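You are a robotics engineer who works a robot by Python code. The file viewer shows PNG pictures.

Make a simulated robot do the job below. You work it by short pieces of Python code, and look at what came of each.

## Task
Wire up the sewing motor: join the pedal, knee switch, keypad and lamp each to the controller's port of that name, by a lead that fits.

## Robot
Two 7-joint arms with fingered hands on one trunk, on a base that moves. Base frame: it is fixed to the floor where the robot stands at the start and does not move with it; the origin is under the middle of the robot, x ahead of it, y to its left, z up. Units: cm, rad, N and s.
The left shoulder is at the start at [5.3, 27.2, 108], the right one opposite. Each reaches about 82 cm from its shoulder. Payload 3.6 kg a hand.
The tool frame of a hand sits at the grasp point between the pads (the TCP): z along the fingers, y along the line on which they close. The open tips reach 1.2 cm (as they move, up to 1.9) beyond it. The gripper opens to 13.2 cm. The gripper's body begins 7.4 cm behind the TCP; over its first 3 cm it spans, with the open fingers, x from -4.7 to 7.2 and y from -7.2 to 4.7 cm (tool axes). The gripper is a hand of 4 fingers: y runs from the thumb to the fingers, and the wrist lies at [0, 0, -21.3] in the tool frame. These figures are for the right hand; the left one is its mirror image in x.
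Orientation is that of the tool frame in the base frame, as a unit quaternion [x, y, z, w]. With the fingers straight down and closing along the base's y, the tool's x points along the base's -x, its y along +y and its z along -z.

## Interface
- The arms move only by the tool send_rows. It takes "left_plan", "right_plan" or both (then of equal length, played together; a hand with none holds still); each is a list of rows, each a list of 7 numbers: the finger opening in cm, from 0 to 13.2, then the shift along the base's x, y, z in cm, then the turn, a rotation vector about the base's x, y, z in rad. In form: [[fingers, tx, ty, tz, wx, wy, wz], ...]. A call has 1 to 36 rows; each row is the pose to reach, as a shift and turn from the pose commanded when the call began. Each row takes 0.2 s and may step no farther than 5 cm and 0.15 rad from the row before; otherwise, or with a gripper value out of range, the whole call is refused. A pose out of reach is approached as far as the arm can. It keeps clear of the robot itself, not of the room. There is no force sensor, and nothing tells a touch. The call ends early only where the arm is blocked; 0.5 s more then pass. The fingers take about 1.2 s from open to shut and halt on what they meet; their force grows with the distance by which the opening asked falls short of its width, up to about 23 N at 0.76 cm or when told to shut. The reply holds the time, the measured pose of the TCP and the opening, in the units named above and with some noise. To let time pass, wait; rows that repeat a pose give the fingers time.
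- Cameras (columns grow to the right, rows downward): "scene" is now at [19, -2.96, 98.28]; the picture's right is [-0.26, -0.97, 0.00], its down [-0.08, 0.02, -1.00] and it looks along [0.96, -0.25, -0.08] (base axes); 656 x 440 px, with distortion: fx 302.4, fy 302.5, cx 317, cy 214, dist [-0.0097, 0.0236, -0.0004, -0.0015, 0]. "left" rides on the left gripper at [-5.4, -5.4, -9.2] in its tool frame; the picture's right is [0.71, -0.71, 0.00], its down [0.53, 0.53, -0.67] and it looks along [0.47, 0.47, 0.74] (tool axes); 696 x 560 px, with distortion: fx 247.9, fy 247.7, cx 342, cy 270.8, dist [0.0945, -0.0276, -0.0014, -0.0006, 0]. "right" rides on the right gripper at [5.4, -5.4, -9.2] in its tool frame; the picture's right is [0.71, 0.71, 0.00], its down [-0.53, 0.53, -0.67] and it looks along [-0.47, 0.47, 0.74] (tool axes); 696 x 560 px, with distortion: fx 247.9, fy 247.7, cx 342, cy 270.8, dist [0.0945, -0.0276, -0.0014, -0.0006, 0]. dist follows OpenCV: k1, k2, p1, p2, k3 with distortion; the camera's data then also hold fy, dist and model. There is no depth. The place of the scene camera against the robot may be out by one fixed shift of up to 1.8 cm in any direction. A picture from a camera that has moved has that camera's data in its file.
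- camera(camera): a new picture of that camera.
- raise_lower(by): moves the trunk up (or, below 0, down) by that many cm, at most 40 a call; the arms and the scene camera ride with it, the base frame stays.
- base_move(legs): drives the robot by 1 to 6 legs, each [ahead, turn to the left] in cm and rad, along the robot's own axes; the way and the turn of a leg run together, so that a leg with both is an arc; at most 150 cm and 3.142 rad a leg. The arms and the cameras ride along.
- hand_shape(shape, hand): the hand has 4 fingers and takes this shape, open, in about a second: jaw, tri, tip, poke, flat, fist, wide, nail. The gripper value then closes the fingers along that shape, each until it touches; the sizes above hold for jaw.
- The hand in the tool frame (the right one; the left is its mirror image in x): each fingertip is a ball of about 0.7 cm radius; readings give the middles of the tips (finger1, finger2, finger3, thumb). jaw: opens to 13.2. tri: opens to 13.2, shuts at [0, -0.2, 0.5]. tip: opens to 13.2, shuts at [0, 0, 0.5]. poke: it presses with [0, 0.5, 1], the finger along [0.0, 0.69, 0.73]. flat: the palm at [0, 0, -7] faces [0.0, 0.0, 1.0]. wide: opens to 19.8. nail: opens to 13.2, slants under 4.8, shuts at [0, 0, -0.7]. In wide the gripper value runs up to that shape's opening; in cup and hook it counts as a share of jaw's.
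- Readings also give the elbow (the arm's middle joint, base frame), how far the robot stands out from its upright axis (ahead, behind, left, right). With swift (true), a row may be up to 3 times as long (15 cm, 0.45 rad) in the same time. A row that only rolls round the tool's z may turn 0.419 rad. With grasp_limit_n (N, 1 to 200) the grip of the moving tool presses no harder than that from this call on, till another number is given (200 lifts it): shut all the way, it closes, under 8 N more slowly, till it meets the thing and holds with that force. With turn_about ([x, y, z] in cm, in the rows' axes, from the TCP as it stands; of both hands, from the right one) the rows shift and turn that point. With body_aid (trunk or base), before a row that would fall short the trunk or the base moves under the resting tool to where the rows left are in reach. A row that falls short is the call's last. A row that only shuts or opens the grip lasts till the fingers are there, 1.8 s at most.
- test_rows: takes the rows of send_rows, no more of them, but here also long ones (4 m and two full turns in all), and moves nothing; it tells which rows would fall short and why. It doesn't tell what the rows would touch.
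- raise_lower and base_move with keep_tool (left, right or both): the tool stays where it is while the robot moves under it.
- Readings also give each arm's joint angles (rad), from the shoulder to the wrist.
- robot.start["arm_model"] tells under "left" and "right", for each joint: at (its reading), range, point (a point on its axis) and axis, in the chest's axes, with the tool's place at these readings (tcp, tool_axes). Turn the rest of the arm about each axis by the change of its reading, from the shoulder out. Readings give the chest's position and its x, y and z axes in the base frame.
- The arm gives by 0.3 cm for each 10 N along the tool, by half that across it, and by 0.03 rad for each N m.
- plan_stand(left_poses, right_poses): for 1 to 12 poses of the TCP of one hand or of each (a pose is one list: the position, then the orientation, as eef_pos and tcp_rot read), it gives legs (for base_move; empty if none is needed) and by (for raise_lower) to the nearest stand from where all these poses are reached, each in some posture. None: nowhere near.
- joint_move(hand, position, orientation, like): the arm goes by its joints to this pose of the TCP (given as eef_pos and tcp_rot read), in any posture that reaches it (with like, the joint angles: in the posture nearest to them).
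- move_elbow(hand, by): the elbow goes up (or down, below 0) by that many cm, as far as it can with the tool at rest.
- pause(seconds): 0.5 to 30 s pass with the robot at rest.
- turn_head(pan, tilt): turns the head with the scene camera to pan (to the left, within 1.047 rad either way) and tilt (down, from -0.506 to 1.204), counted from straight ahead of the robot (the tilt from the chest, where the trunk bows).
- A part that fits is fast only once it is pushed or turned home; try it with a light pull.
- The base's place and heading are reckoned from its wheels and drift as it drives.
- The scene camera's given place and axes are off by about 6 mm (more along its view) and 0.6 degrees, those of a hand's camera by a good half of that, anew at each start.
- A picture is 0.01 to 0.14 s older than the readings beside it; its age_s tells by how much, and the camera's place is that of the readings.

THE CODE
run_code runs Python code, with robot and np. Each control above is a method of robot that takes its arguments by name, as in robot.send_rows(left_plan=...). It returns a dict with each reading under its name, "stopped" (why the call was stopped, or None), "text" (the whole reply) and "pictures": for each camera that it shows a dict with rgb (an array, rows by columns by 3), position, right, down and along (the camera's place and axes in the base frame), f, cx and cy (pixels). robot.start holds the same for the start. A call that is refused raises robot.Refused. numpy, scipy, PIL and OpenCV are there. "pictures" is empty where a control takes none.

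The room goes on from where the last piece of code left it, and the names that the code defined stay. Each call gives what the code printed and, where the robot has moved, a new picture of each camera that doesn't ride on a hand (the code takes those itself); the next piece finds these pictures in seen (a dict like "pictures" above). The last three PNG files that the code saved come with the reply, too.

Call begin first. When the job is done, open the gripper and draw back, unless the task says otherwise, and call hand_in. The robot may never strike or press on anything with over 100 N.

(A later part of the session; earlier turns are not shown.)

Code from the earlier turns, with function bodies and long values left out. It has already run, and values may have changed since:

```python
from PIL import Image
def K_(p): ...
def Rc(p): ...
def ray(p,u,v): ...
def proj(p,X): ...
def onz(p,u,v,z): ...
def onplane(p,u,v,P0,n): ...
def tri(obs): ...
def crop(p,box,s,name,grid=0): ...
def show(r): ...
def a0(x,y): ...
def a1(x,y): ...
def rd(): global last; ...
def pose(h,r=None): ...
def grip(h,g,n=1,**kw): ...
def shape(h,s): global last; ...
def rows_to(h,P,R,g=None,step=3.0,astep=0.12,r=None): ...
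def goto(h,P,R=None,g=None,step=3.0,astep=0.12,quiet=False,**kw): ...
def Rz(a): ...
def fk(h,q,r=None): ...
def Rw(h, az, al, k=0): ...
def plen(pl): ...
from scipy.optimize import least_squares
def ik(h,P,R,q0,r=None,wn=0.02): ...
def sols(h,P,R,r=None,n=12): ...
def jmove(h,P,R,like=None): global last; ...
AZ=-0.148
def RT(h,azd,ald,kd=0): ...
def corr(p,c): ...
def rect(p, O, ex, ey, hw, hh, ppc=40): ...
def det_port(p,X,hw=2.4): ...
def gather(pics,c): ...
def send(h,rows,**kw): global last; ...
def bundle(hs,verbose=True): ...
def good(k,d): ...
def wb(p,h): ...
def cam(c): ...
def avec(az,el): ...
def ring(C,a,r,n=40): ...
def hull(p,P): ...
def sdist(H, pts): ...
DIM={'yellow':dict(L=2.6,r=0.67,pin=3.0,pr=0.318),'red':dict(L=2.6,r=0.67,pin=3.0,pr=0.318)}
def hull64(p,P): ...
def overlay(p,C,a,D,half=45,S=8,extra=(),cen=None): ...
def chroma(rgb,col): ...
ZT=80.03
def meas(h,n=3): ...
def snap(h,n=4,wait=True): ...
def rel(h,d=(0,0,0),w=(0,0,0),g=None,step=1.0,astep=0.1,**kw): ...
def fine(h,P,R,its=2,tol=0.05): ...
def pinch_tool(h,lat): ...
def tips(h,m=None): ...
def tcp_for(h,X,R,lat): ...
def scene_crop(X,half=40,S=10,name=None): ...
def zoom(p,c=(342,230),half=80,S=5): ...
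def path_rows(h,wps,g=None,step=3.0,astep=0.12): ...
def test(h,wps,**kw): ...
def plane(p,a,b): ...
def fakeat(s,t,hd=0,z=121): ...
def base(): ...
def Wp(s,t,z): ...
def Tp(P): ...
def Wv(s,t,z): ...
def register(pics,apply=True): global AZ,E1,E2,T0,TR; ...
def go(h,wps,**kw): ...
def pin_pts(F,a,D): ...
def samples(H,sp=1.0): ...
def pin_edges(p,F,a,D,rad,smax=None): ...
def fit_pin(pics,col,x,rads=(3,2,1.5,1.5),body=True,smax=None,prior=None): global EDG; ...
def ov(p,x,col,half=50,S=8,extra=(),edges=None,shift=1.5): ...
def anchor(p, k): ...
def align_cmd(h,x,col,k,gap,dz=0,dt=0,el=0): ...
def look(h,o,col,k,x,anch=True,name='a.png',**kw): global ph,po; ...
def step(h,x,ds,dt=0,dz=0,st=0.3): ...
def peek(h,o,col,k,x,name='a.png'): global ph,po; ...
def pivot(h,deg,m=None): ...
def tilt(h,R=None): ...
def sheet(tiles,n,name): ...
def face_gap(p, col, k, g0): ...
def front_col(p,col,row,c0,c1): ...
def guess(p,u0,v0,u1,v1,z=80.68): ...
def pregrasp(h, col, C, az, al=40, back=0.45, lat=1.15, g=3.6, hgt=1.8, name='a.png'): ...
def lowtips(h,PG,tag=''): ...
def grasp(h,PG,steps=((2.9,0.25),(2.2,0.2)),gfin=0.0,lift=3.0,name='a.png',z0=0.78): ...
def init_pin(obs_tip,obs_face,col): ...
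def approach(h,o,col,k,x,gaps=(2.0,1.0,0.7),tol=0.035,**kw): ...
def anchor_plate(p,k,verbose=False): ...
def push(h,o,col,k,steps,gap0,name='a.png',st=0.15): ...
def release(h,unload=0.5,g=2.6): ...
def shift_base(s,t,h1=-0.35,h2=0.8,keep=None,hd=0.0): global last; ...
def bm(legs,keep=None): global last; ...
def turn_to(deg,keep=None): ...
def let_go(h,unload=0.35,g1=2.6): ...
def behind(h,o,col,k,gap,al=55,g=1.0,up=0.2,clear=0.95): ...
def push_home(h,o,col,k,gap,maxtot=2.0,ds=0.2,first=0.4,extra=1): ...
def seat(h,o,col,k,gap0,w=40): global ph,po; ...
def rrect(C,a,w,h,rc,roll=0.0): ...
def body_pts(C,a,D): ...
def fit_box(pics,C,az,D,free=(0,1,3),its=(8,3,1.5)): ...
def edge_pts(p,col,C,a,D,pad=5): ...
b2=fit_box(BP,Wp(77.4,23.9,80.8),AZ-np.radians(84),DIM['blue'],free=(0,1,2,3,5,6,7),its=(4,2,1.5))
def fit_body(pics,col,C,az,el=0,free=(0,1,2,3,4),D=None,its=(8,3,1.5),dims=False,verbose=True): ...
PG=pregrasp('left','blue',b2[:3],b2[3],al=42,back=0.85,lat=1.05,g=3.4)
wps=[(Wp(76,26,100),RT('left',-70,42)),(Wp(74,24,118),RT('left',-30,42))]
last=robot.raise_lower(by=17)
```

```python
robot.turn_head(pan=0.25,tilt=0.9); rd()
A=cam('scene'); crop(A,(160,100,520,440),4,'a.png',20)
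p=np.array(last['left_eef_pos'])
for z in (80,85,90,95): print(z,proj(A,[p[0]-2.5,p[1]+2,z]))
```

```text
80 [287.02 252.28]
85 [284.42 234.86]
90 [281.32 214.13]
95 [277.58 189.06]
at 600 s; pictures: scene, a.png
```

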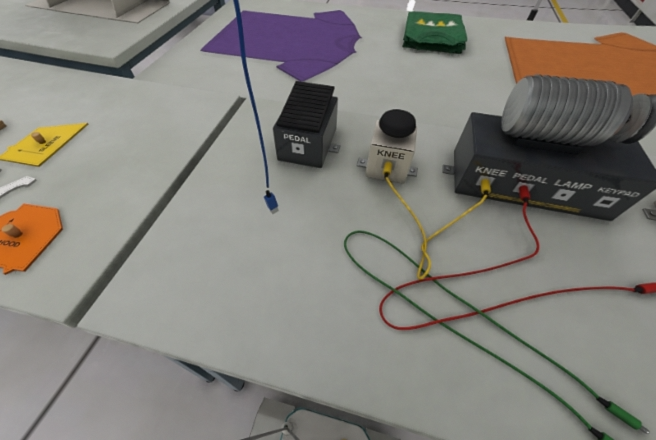

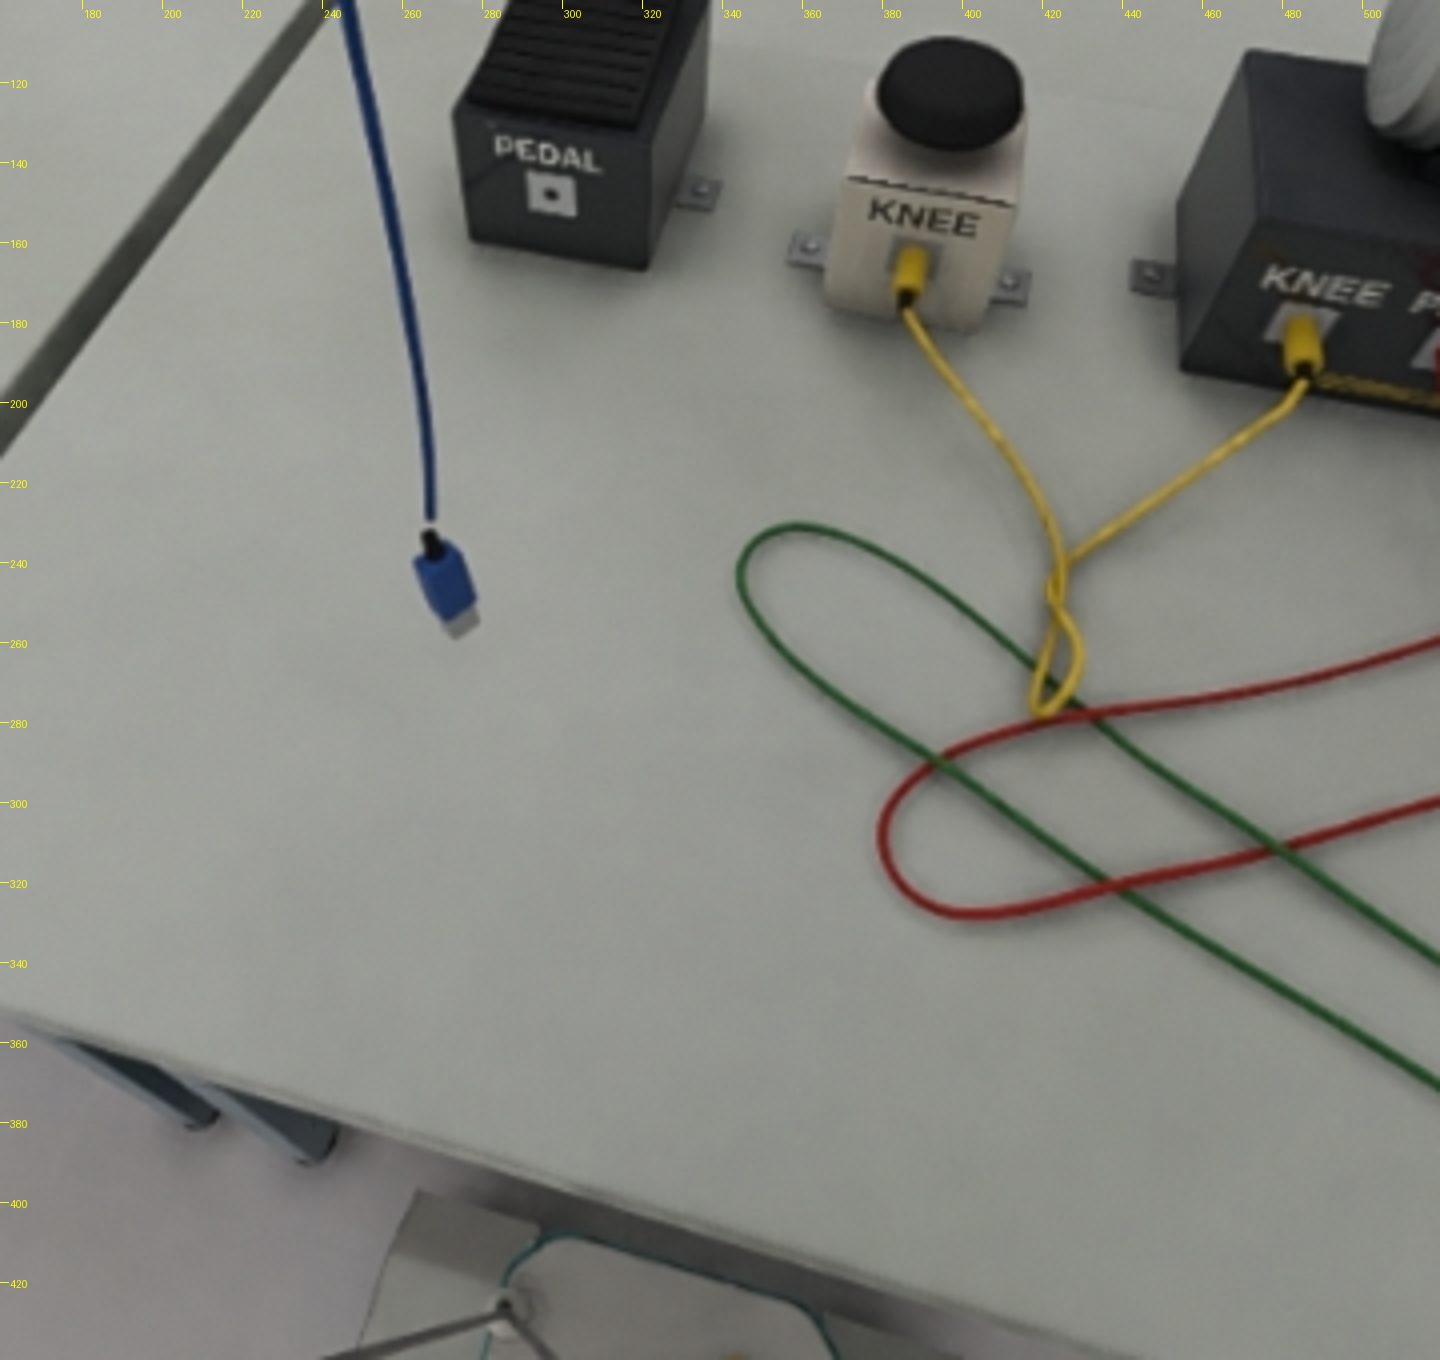

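```python
go('left',[(Wp(72,20,138),RT('left',-5,42))],step=1.0,astep=0.05)
bm([[0,-0.45]]); robot.pause(seconds=2)
bm([[0,-0.5]]); robot.pause(seconds=2)
robot.turn_head(pan=0.35,tilt=0.9); rd()
test('left',[(Wp(70,-44,138),RT('left',-60,42)),(Wp(70,-44,128),RT('left',-60,42)),(Wp(66,-25,110),RT('left',-60,42)),(Wp(62,-28,95),RT('left',-60,42))],step=4)
```

```text
left at [ 71.92  20.04 137.99] err 0.09 0.007 q [1.778, 0.794, -1.04, 2.211, -1.836, 1.747, 0.869]
base [32.4  13.75] -24.7 None [] L [ 72.26   4.05 138.16] R [ 57.49 -27.78 116.94]
base [33.88 15.28] -52.9 None [] L [ 64.36 -12.74 138.11] R [ 36.36 -33.68 116.9 ]
22 rows: left hand would fall short: row 8, 9, 10, 11 (row 8: the arm would meet the robot's body; short by 2.2 cm and 0.0 rad; another posture of the arm reaches the last pose; with body_aid the robot looks for a place from which the rows are in reach)
left fingertips at the last pose, as now bent (base frame): [[57.2, -37.9, 95.2], [57.5, -37.1, 94.1], [55.6, -37.7, 93.9], [56.5, -38.0, 95.3]]
at 619 s; pictures: scene
```

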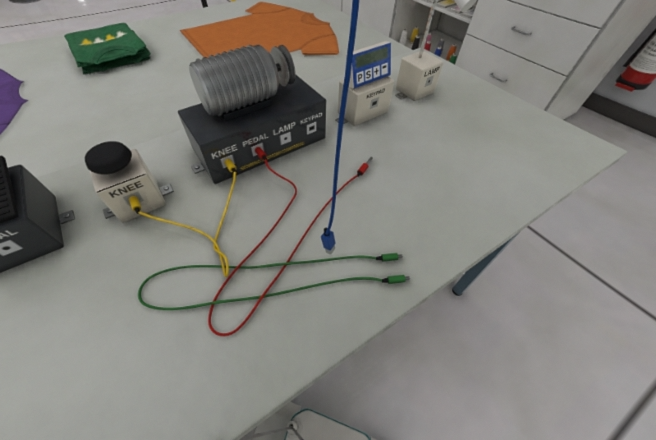

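```python
bm([[0,0.45]]); robot.pause(seconds=2)
turn_to(0); robot.pause(seconds=2)
robot.turn_head(pan=0.3,tilt=1.0); rd()
wps=[(Wp(69,20,136),RT('left',-30,42))]
go('left',wps,step=0.8,astep=0.05); robot.pause(seconds=3); rd()
print(last['left_fingertips'])
```

```text
base [33.56 12.97] -27.7 None [] L [ 72.72   1.22 138.05] R [ 56.24 -29.73 116.82]
base [33.26 11.33] 0.1 None [] L [ 73.82  18.86 137.99] R [ 73.58 -16.13 116.88]
left at [ 69.04  20.1  136.11] err 0.16 0.003 q [1.604, 0.984, -0.908, 2.461, -1.805, 1.501, 0.555]
[[-0.6, 0.03, -0.07], [-0.02, 1.17, 0.41], [1.51, -0.06, 0.54], [-0.03, -0.5, -0.12]]
at 641 s; pictures: scene
```

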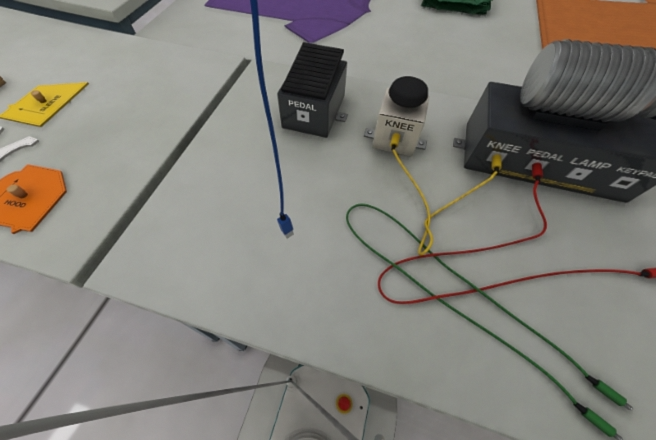

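```python
wps=[(Wp(69,19,131),RT('left',-35,42)),(Wp(69,27,122),RT('left',-50,42)),(Wp(68.5,35,113),RT('left',-65,42))]
w2=[(Wp(65,38,107),RT('left',-75,42)),(Wp(62,35,101),RT('left',-80,42)),(Wp(61.5,27,92),RT('left',-80,42)),(Wp(61.5,21,86),RT('left',-80,42))]
test('left',wps+w2,step=3.5)
go('left',wps,step=1.0,astep=0.05)
A=cam('scene'); crop(A,(100,100,420,400),4,'a.png',20)
```

```text
23 rows: left hand would fall short: row 3, 4, 5, 6, 7, 8, 9, 10, 11, 12, 13, 14, 15, 16, 17, 18, 19, 20, 21, 22 (row 3: joint 4, 6 at its end (1 is at the shoulder); short by 1.0 cm and 0.017 rad; another posture of the arm reaches the last pose; with body_aid the robot looks for a place from which the rows are in reach)
left fingertips at the last pose, as now bent (base frame): [[64.3, 10.2, 86.1], [64.8, 10.8, 85.0], [62.9, 10.9, 84.8], [63.6, 10.2, 86.2]]
!! left hand out of reach, approached as far as the arm can: row 9 (row 9: joint 4, 6 at its end (1 is at the shoulder); short by 0.9 cm and 0.017 rad)
left at [ 68.93  20.18 129.55] err 22.22 0.483 q [0.955, 0.489, -0.464, 2.51, -2.183, 2.007, 0.089]
at 646 s; pictures: scene, a.png
```

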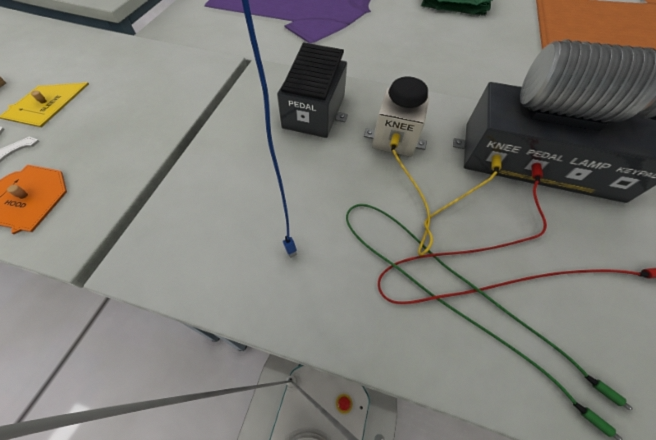

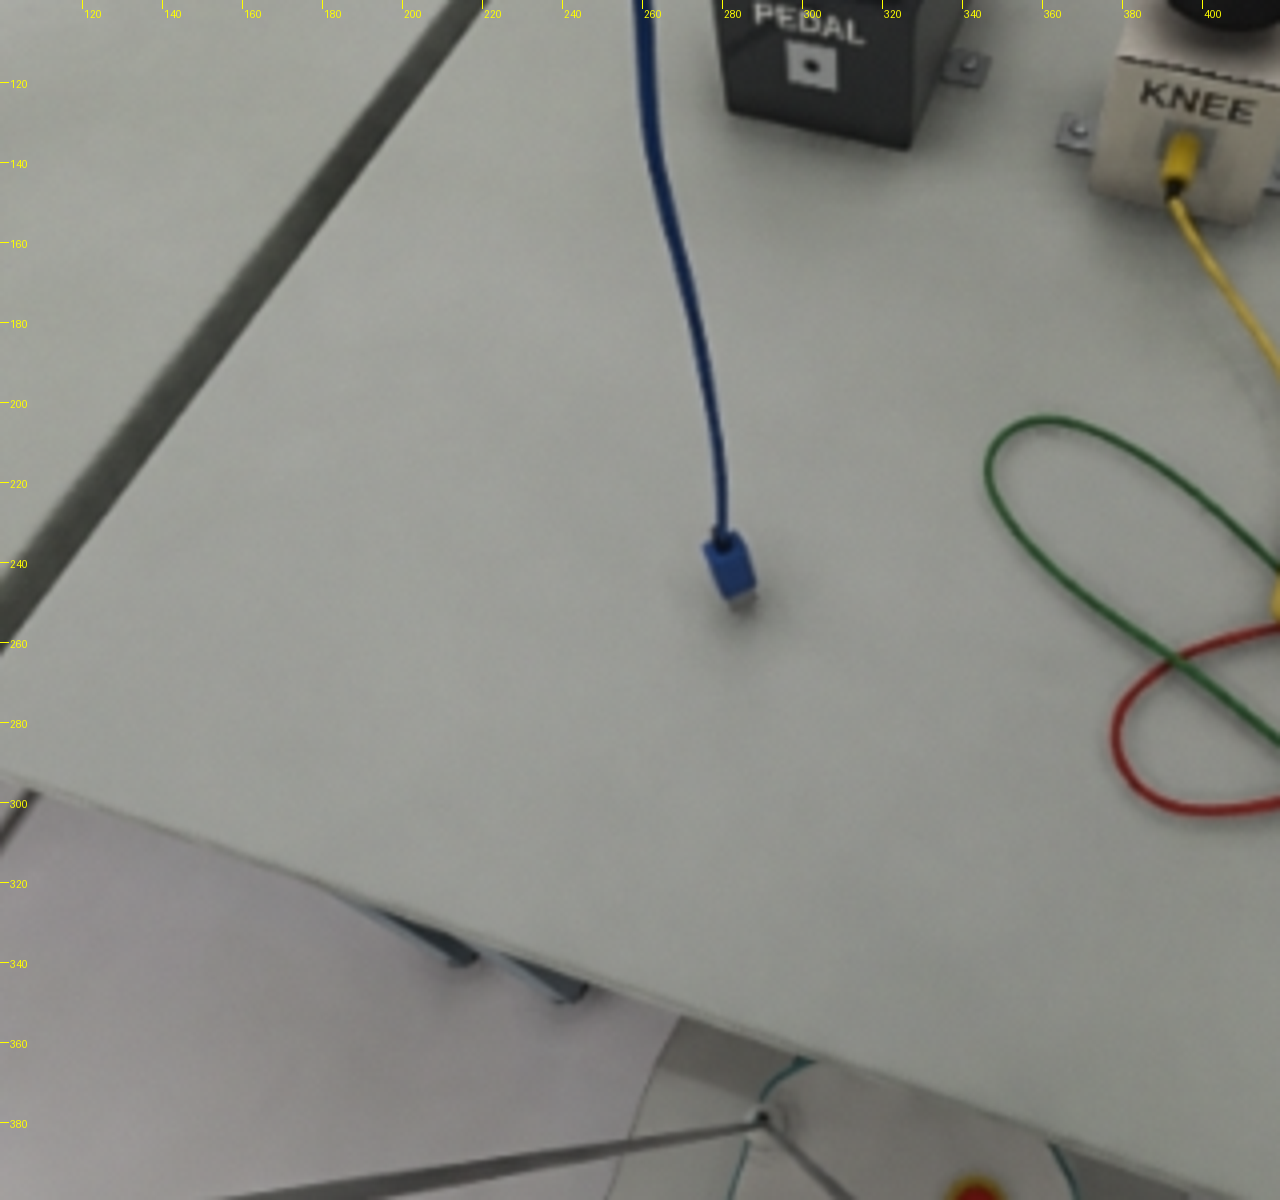

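```python
bm([[-12,0]],'left'); print(last['left_joint angles'],last['left_elbow'])
last=robot.move_elbow(hand='left',by=10); print(last['left_joint angles'],last['left_elbow'])
wps=[(Wp(69,27,122),RT('left',-50,42)),(Wp(68.5,35,113),RT('left',-65,42))]
test('left',wps+w2,step=3.5)
```

```text
base [21.5  11.02] -0.3 None [] L [ 69.33  19.98 129.39] R [ 61.8  -16.31 116.81]
[0.974, 0.529, -0.449, 2.096, -2.239, 1.745, -0.251] [59.47, 39.76, 125.84]
[1.196, 0.841, -0.798, 2.108, -2.049, 1.395, -0.028] [60.01, 45.59, 135.66]
20 rows: every row is in reach
left fingertips at the last pose, as now bent (base frame): [[64.5, 10.3, 86.3], [65.0, 11.0, 85.2], [63.0, 11.0, 85.0], [63.8, 10.4, 86.4]]
at 653 s; pictures: scene
```

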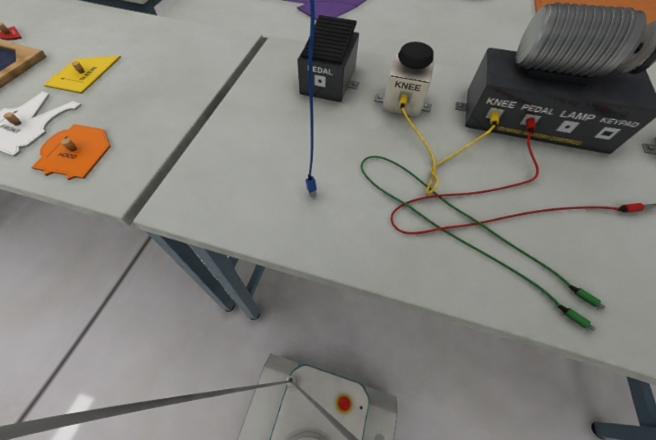

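```python
go('left',wps,step=1.0,astep=0.05)
A=cam('scene'); i1=np.array(crop(A,(140,80,400,300),3,'a.png',20))
go('left',w2[:2],step=1.0,astep=0.05)
A=cam('scene'); i2=np.array(crop(A,(140,80,400,300),3,'a.png',20))
go('left',w2[2:],step=1.0,astep=0.05)
A=cam('scene'); i3=np.array(crop(A,(140,80,400,300),3,'a.png',20))
sheet([i1,i2,i3],3,'a.png'); p=snap('left',1); Image.fromarray(p['rgb']).save('b.png')
```

```text
left at [ 68.45  35.12 113.08] err 0.15 0.007 q [0.658, 1.189, -0.749, 1.904, -1.52, 0.887, -1.272]
left at [ 62.08  35.01 100.95] err 0.09 0.008 q [0.443, 1.08, -0.813, 1.799, -1.459, 0.845, -1.778]
left at [61.53 20.85 85.98] err 0.15 0.008 q [0.478, 0.574, -1.044, 1.382, -1.772, 0.651, -1.742]
at 672 s; pictures: scene, a.png, b.png
```

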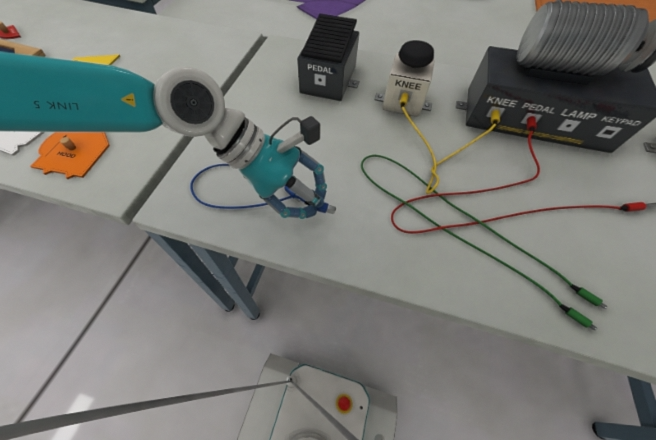

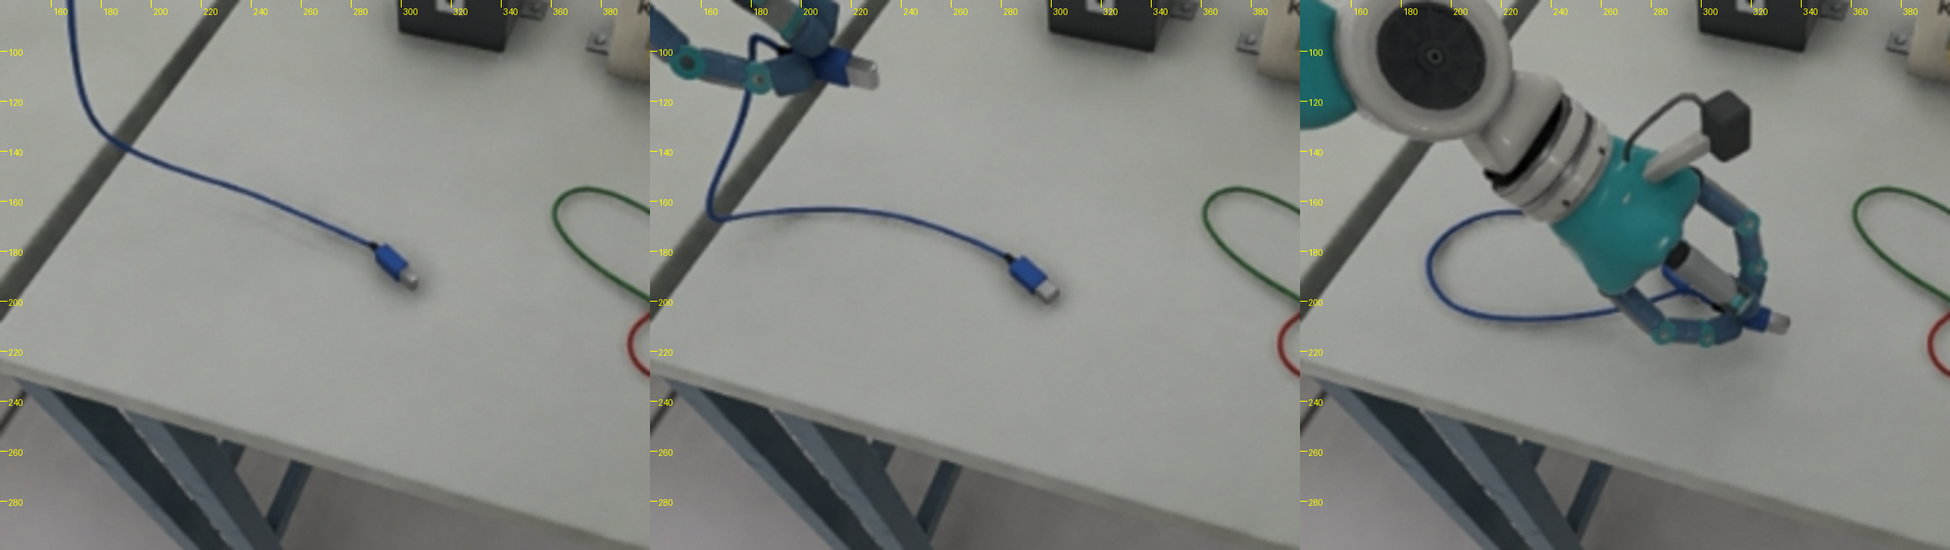

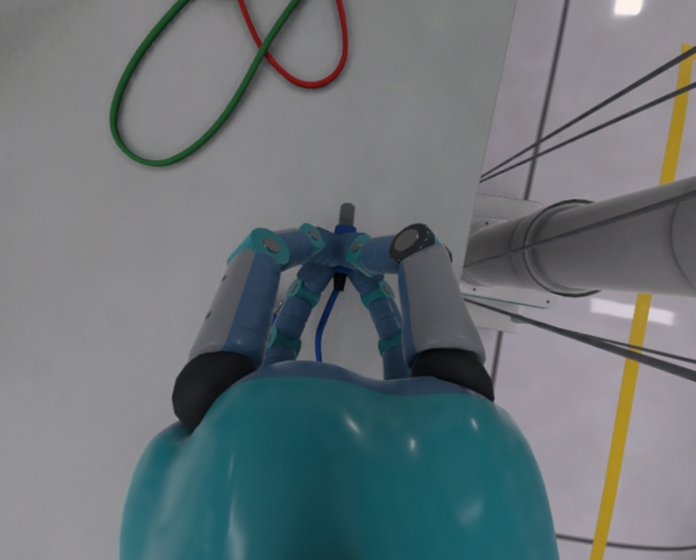

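```python
go('left',[(Wp(59.8,16.5,84),RT('left',-80,42))],step=1.0)
m=meas('left',2); T=tips('left',m); print(T)
rel('left',[0,0,-(T[1:3,2].mean()-ZT-1.25)],step=0.5); print(tips('left'))
send('left',[[2.2,0,0,0,0,0,0],[2.6,0,0,0.1,0,0,0],[3.0,0,0,0.3,0,0,0]])
rel('left',[0,0,3],step=0.7); rel('left',Wv(3,4,3),g=9,step=1.5)
p=snap('left'); Image.fromarray(p['rgb']).save('b.png'); Image.fromarray(zoom(p,(342,260),110,5)).save('a.png')
```

```text
left at [59.83 16.5  83.96] err 0.05 0.006 q [0.469, 0.466, -1.089, 1.319, -1.855, 0.6, -1.681]
[[60.28 16.31 84.3 ]
 [60.56 16.94 83.13]
 [58.63 16.68 82.9 ]
 [59.5  16.23 84.32]]
[[60.23 16.3  82.67]
 [60.51 16.95 81.51]
 [58.58 16.67 81.27]
 [59.46 16.22 82.69]]
at 685 s; pictures: scene, b.png, a.png
```

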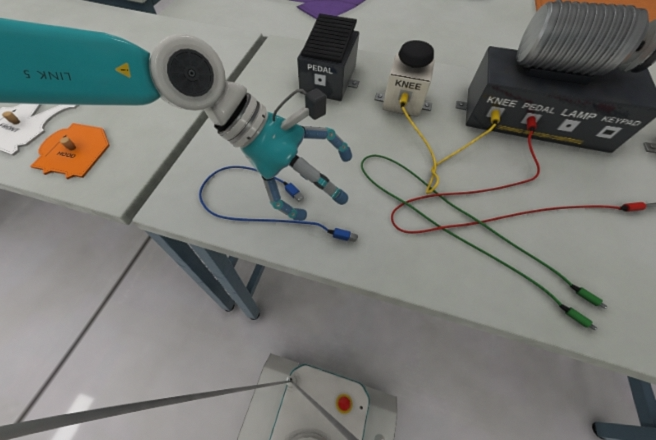

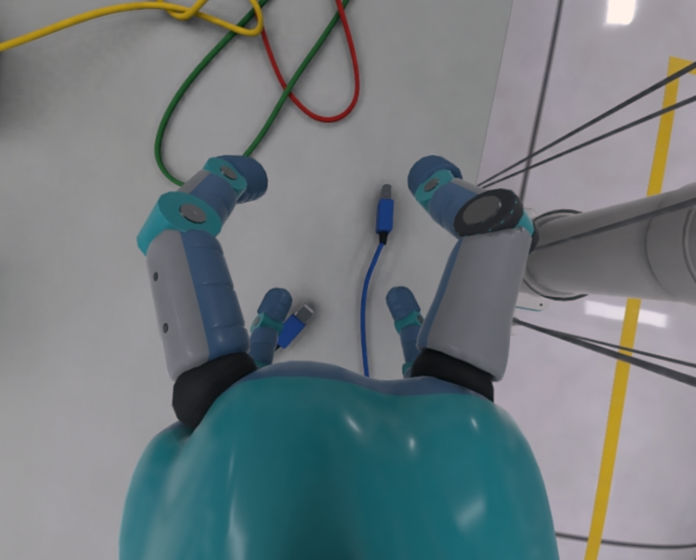

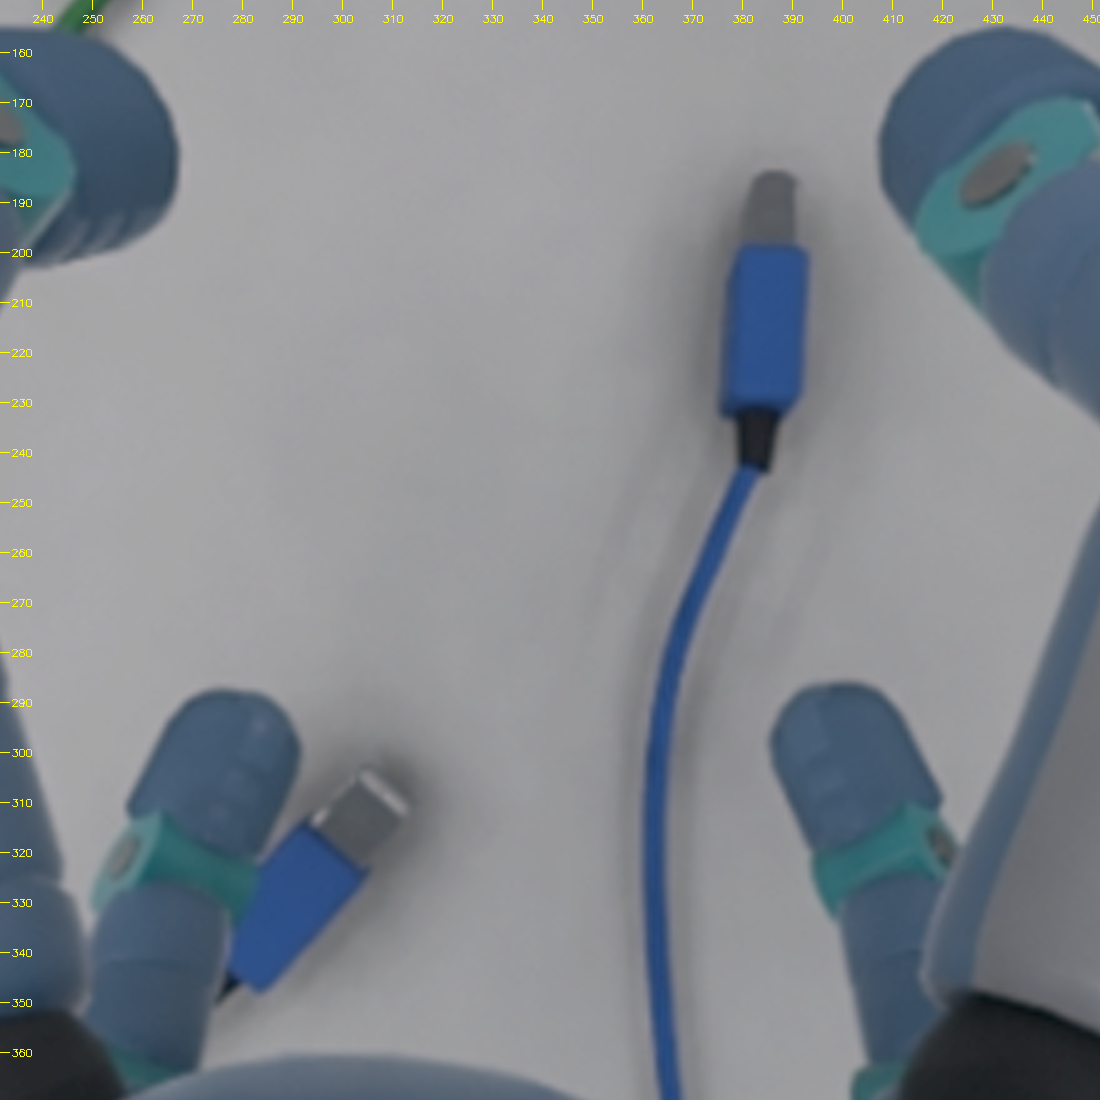

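```python
go('left',[(Wp(64,30,116),RT('left',-45,40))],g=2.6,step=3)
last=robot.raise_lower(by=-17); print(last['chest position'])
bm([[10.5,0]]); robot.turn_head(pan=-0.2,tilt=0.75); rd()
for P,az in((Wp(79,-28.5,82),-66),(Wp(79,-28.5,95),-66)):
    print([(q,round(m,2),Tp(el)) for q,m,el in sols('right',P,RT('right',az,42),n=10)[:4]])
print(last['right_joint angles'])
```

```text
left at [ 64.1   30.17 116.04] err 0.2 0.005 q [0.576, 1.047, -0.6, 2.293, -2.121, 1.173, -0.415]
[23.43, 7.14, 120.81]
base [32.05 10.9 ] -0.1 None [] L [74.49 29.86 98.9 ] R [ 72.06 -16.4   99.86]
[(array([ 1.27,  0.88, -1.9 ,  1.68, -2.31,  1.41,  1.76]), np.float64(0.55), array([ 62.  , -33.6 , 117.42])), (array([ 1.15,  0.9 , -1.72,  1.68,  0.75, -1.49, -1.47]), np.float64(0.51), array([ 60.54, -34.96, 115.08])), (array([ 0.28, -0.1 ,  0.13,  1.65,  2.38,  1.51,  0.22]), np.float64(0.31), array([ 45.  , -14.06,  91.46]))]
[(array([ 1.56,  1.07, -1.9 ,  1.93, -2.11,  1.52,  1.68]), np.float64(0.49), array([ 60.44, -35.84, 126.96])), (array([ 1.51,  1.08, -1.84,  1.93,  1.01, -1.55, -1.48]), np.float64(0.46), array([ 60.18, -36.34, 126.08])), (array([ 0.48, -0.18,  0.25,  1.9 ,  2.25,  1.75, -0.12]), np.float64(0.22), array([ 49.96, -10.98,  94.17])), (array([ 0.5 , -0.25,  0.32,  1.9 , -0.95, -1.69,  2.97]), np.float64(0.03), array([50.04, -8.91, 94.78]))]
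[0.489, 0.838, -0.518, 2.508, 0.454, -1.92, -2.74]
at 694 s; pictures: scene
```

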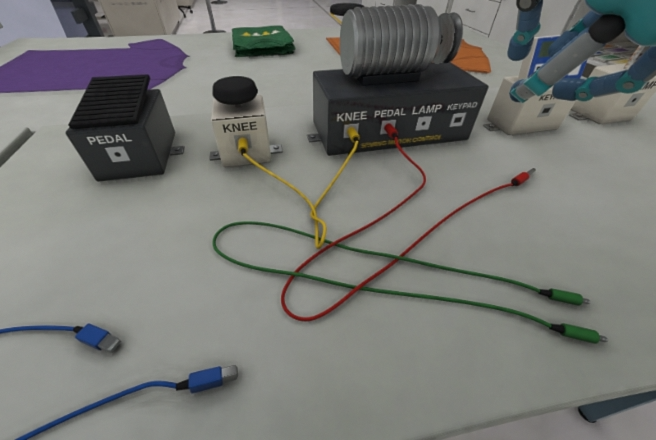

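```python
go('right',[(Wp(76,-17,99),RT('right',-15,40))],step=2)
last=robot.move_elbow(hand='right',by=22); print(last['right_joint angles'],Tp(last['right_elbow']))
wps=[(Wp(79,-24,91),RT('right',-35,42))]; test('right',wps+[(Wp(79,-28.5,88),RT('right',-66,42)),(Wp(79,-28.5,82),RT('right',-66,42))])
go('right',wps,g=7,step=2)
pa=snap('right'); pb=snap('left',wait=False); register([pa,pb])
sheet([pa['rgb'],pb['rgb']],2,'a.png')
```

```text
right at [ 75.98 -17.09  98.91] err 0.13 0.004 q [0.634, 0.93, -0.67, 2.36, 0.506, -1.808, -2.592]
[1.607, 1.208, -1.84, 2.382, 0.71, -1.309, -1.918] [ 57.79 -38.7  129.36]
11 rows: every row is in reach
right fingertips at the last pose, as now bent (base frame): [[72.3, -43.1, 82.8], [71.7, -40.7, 80.5], [75.0, -39.8, 80.5], [75.5, -42.2, 82.7]]
right at [ 78.92 -24.04  91.  ] err 0.08 0.003 q [1.408, 1.11, -1.871, 2.108, 0.616, -1.363, -1.693]
register 3 ports ['cKP', 'cL', 'pedal'] shift [0.075, -0.282] turn -0.0043 rms 0.33
register 3 ports ['cKP', 'cL', 'pedal'] shift [-0.002, -0.004] turn -0.0002 rms 0.32
at 699 s; pictures: scene, a.png
```

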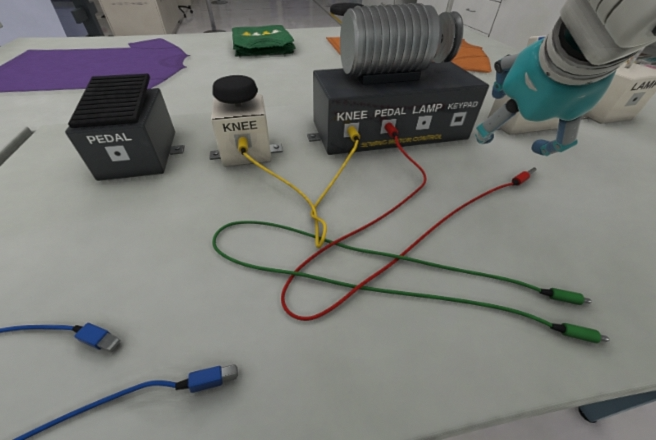

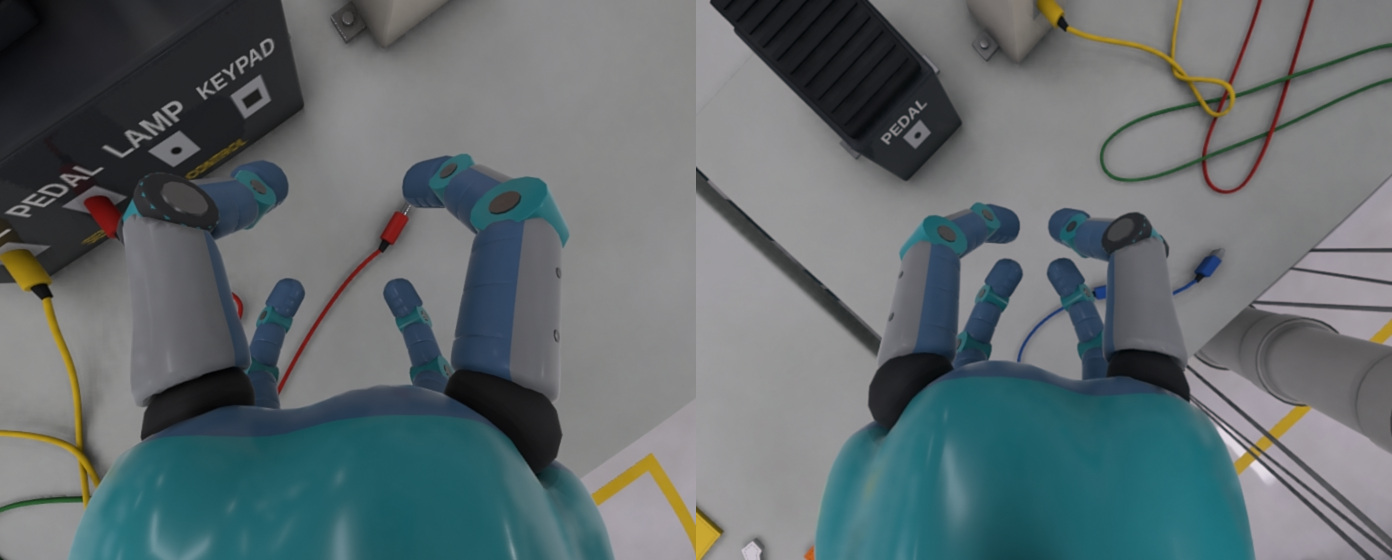

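```python
C,az_=guess(pa,387,241,401,215); r2=fit_body([pa],'red',C,az_,free=(0,1,3))
PG=pregrasp('right','red',r2[:3],r2[3],al=42,back=0.8)
```

```text
fit [79.03, -28.987, 80.68] az -65.59 el 0.0 L,r [2.6, 0.65] rms 0.35 [159]
right at [ 79.13 -29.11  84.23] err 0.16 0.003 q [1.26, 0.946, -1.82, 1.738, 0.82, -1.461, -1.436]
fine right residual [0.15 0.04 0.  ] [-0.003, -0.001, 0.0]
fit [78.883, -28.959, 80.68] az -65.45 el 0.0 L,r [2.6, 0.65] rms 0.43 [259]
fine right residual [-0.04  0.07 -0.04] [0.008, 0.001, 0.005]
fit [78.862, -28.999, 80.68] az -65.44 el 0.0 L,r [2.6, 0.65] rms 0.39 [259]
low tips: along -0.87 lateral 0.07 z [2.09 2.11] q [1.248, 0.934, -1.827, 1.733, 0.801, -1.466, -1.422]
at 711 s; pictures: scene, a.png
```

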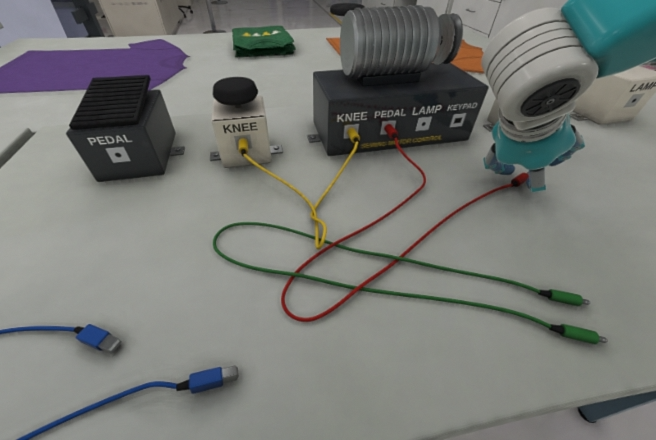

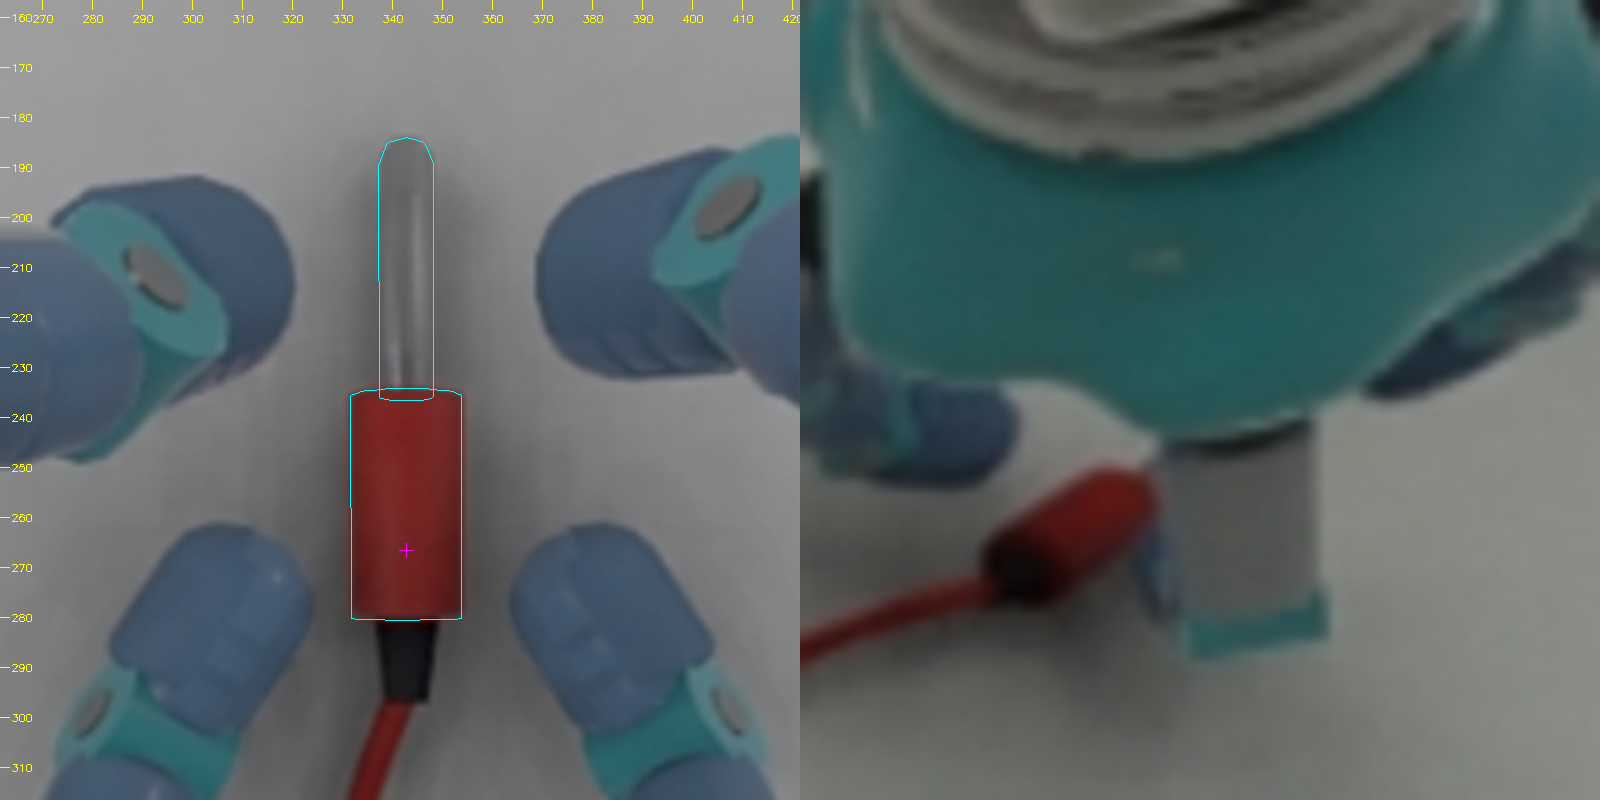

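```python
grasp('right',PG,steps=((2.9,0.22),(2.3,0.12),(1.4,0.03)),gfin=0.7,z0=0.85)
```

```text
down low tips: along -1.0 lateral 0.15 z [0.76 0.78] half span 1.78 gap 3.63 [ 2.4  -0.01  0.6  -0.04  2.51  0.54 -2.51 -0.04  0.56 -0.02 -2.45  0.38]
2.9 low tips: along -0.8 lateral 0.09 z [0.72 0.73] half span 1.54 gap 2.84 [ 2.06  0.02  0.42  0.01  2.18  0.54 -2.17  0.    0.54 -0.04 -2.15  0.55]
2.3 low tips: along -0.57 lateral 0.14 z [0.76 0.76] half span 1.39 gap 2.28 [ 1.75  0.    0.52  0.03  1.96  0.58 -1.96  0.02  0.56  0.08 -1.81  0.48]
1.4 low tips: along -0.56 lateral 0.06 z [1.09 1.14] half span 1.04 gap 1.99 [ 0.27 -0.06 -0.13  0.    1.45  0.36 -1.37 -0.12  0.42 -0.01 -0.7  -0.06]
shut low tips: along -0.54 lateral 0.06 z [1.18 1.14] half span 1.04 gap 1.91 [ 0.27 -0.06 -0.13  0.07  1.37  0.33 -1.37 -0.12  0.42 -0.01 -0.7  -0.06]
lifted low tips: along -0.43 lateral 0.13 z [4.25 4.21] half span 1.04 gap 1.91 [ 0.27 -0.06 -0.13  0.07  1.37  0.33 -1.37 -0.12  0.42 -0.01 -0.7  -0.06]
at 734 s; pictures: scene, a.png
```

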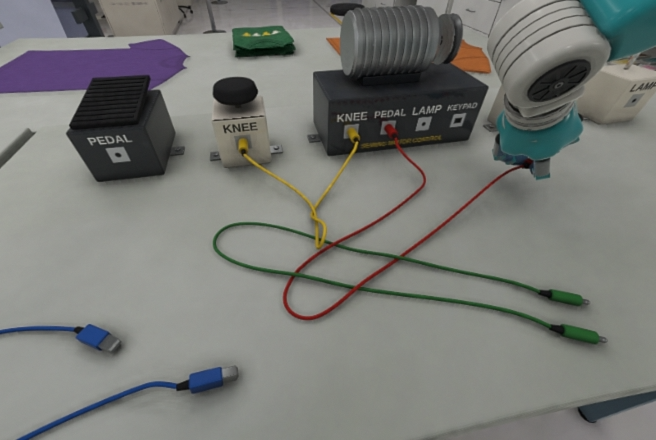

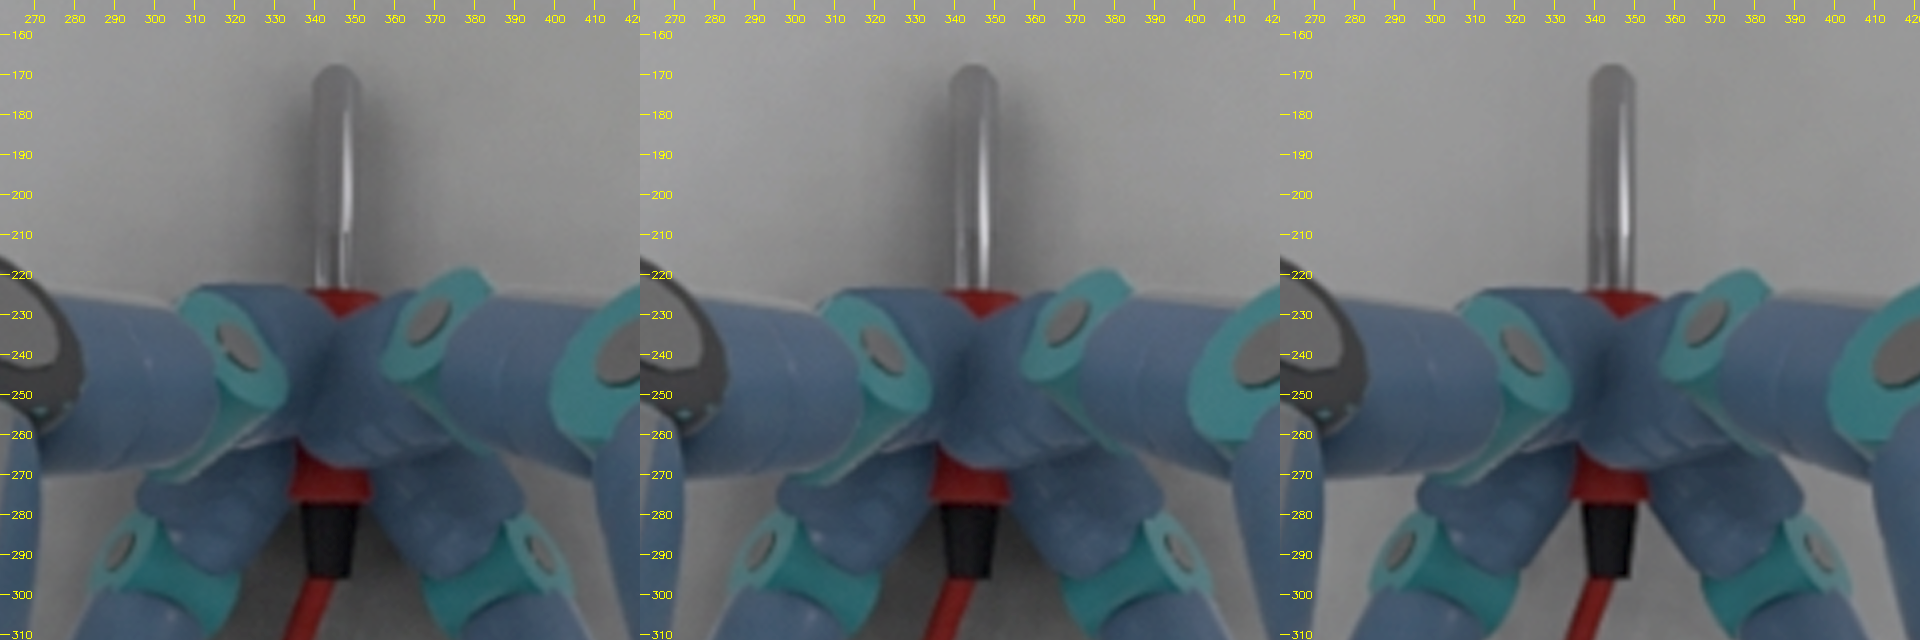

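```python
go('left',[(Wp(72,42,102),RT('left',-35,40))],step=2.5)
wps=[(Wp(76,-22,98),RT('right',-50,42)),(Wp(75,-5,105),RT('right',-25,42)),(Wp(76,10,102),RT('right',-15,42))]
test('right',wps)
go('right',wps,step=1.8)
robot.turn_head(pan=0.0,tilt=0.75)
turn_to(20)
print(last['right_fingertips'])
test('right',[(Wp(79,29.8,90),RT('right',0,42)),(Wp(84,29.8,86),RT('right',0,32)),(Wp(90,29.8,86),RT('right',0,55))])
test('left',[(Wp(80,44,93),RT('left',-55,48)),(Wp(84,41,87),RT('left',-62,52))])
```

```text
left at [ 72.1   41.89 102.08] err 0.17 0.004 q [0.209, 1.429, -0.218, 2.353, -1.881, 0.969, -0.48]
18 rows: every row is in reach
right fingertips at the last pose, as now bent (base frame): [[76.7, -3.1, 102.3], [75.9, -3.7, 101.0], [76.7, -1.8, 101.0], [77.3, -2.6, 102.3]]
right at [ 76.16  10.03 101.85] err 0.22 0.007 q [1.737, 0.344, -1.576, 1.873, 1.026, -1.646, -1.737]
base [32.    9.79] 19.6 None [] L [ 59.47  52.25 102.1 ] R [ 74.02  23.61 101.83]
[[0.18, 0.07, -0.22], [0.07, 1.37, 0.33], [-1.37, -0.12, 0.42], [-0.01, -0.7, -0.06]]
12 rows: every row is in reach
right fingertips at the last pose, as now bent (base frame): [[93.8, 14.2, 86.2], [93.5, 13.4, 84.9], [93.8, 15.3, 84.9], [94.3, 14.7, 86.3]]
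11 rows: every row is in reach
left fingertips at the last pose, as now bent (base frame): [[91.6, 25.6, 87.7], [91.1, 27.3, 85.4], [88.5, 26.3, 85.4], [88.9, 24.7, 87.7]]
at 748 s; pictures: scene
```

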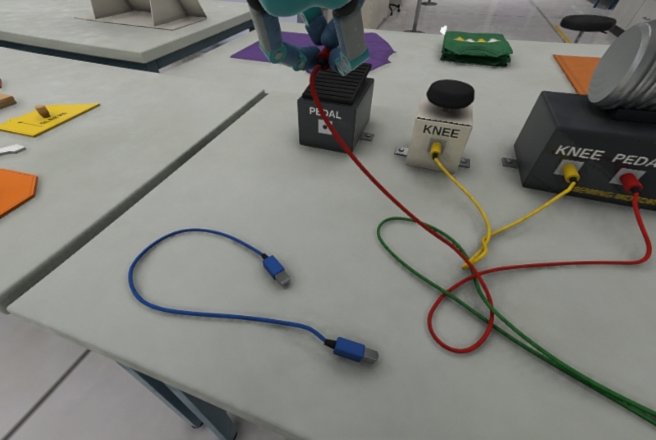

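```python
go('right',[(Wp(79,29.8,90),RT('right',0,42))],step=1.5)
pa=snap('right')
go('left',[(Wp(78,46,95),RT('left',-50,46))],step=2.5)
go('right',[(Wp(82,29.8,86.5),RT('right',0,38))],step=1.5)
go('left',[(Wp(83.5,41,87),RT('left',-64,52))],step=1.5)
po=snap('left'); ph=snap('right',wait=False)
register([pa,po,ph])
sheet([po['rgb'],ph['rgb']],2,'a.png')
robot.turn_head(pan=-0.45,tilt=0.85); rd()
```

```text
right at [79.03 29.72 90.07] err 0.11 0.002 q [1.552, 0.058, -1.716, 1.292, 0.892, -1.438, -1.838]
left at [77.98 46.02 95.22] err 0.22 0.007 q [0.775, 0.801, -0.627, 1.482, -1.564, 1.087, -1.522]
right at [81.99 29.81 86.19] err 0.31 0.003 q [1.473, 0.035, -1.723, 1.107, 0.906, -1.302, -1.962]
left at [83.47 41.06 86.91] err 0.11 0.005 q [0.901, 0.445, -0.641, 0.824, -1.398, 1.159, -2.171]
register 3 ports ['pedal'] shift [-0.106, -0.039] turn 0.0 rms 1.13
register 3 ports ['pedal'] shift [-0.001, -0.001] turn 0.0 rms 1.11
at 768 s; pictures: scene, a.png
```

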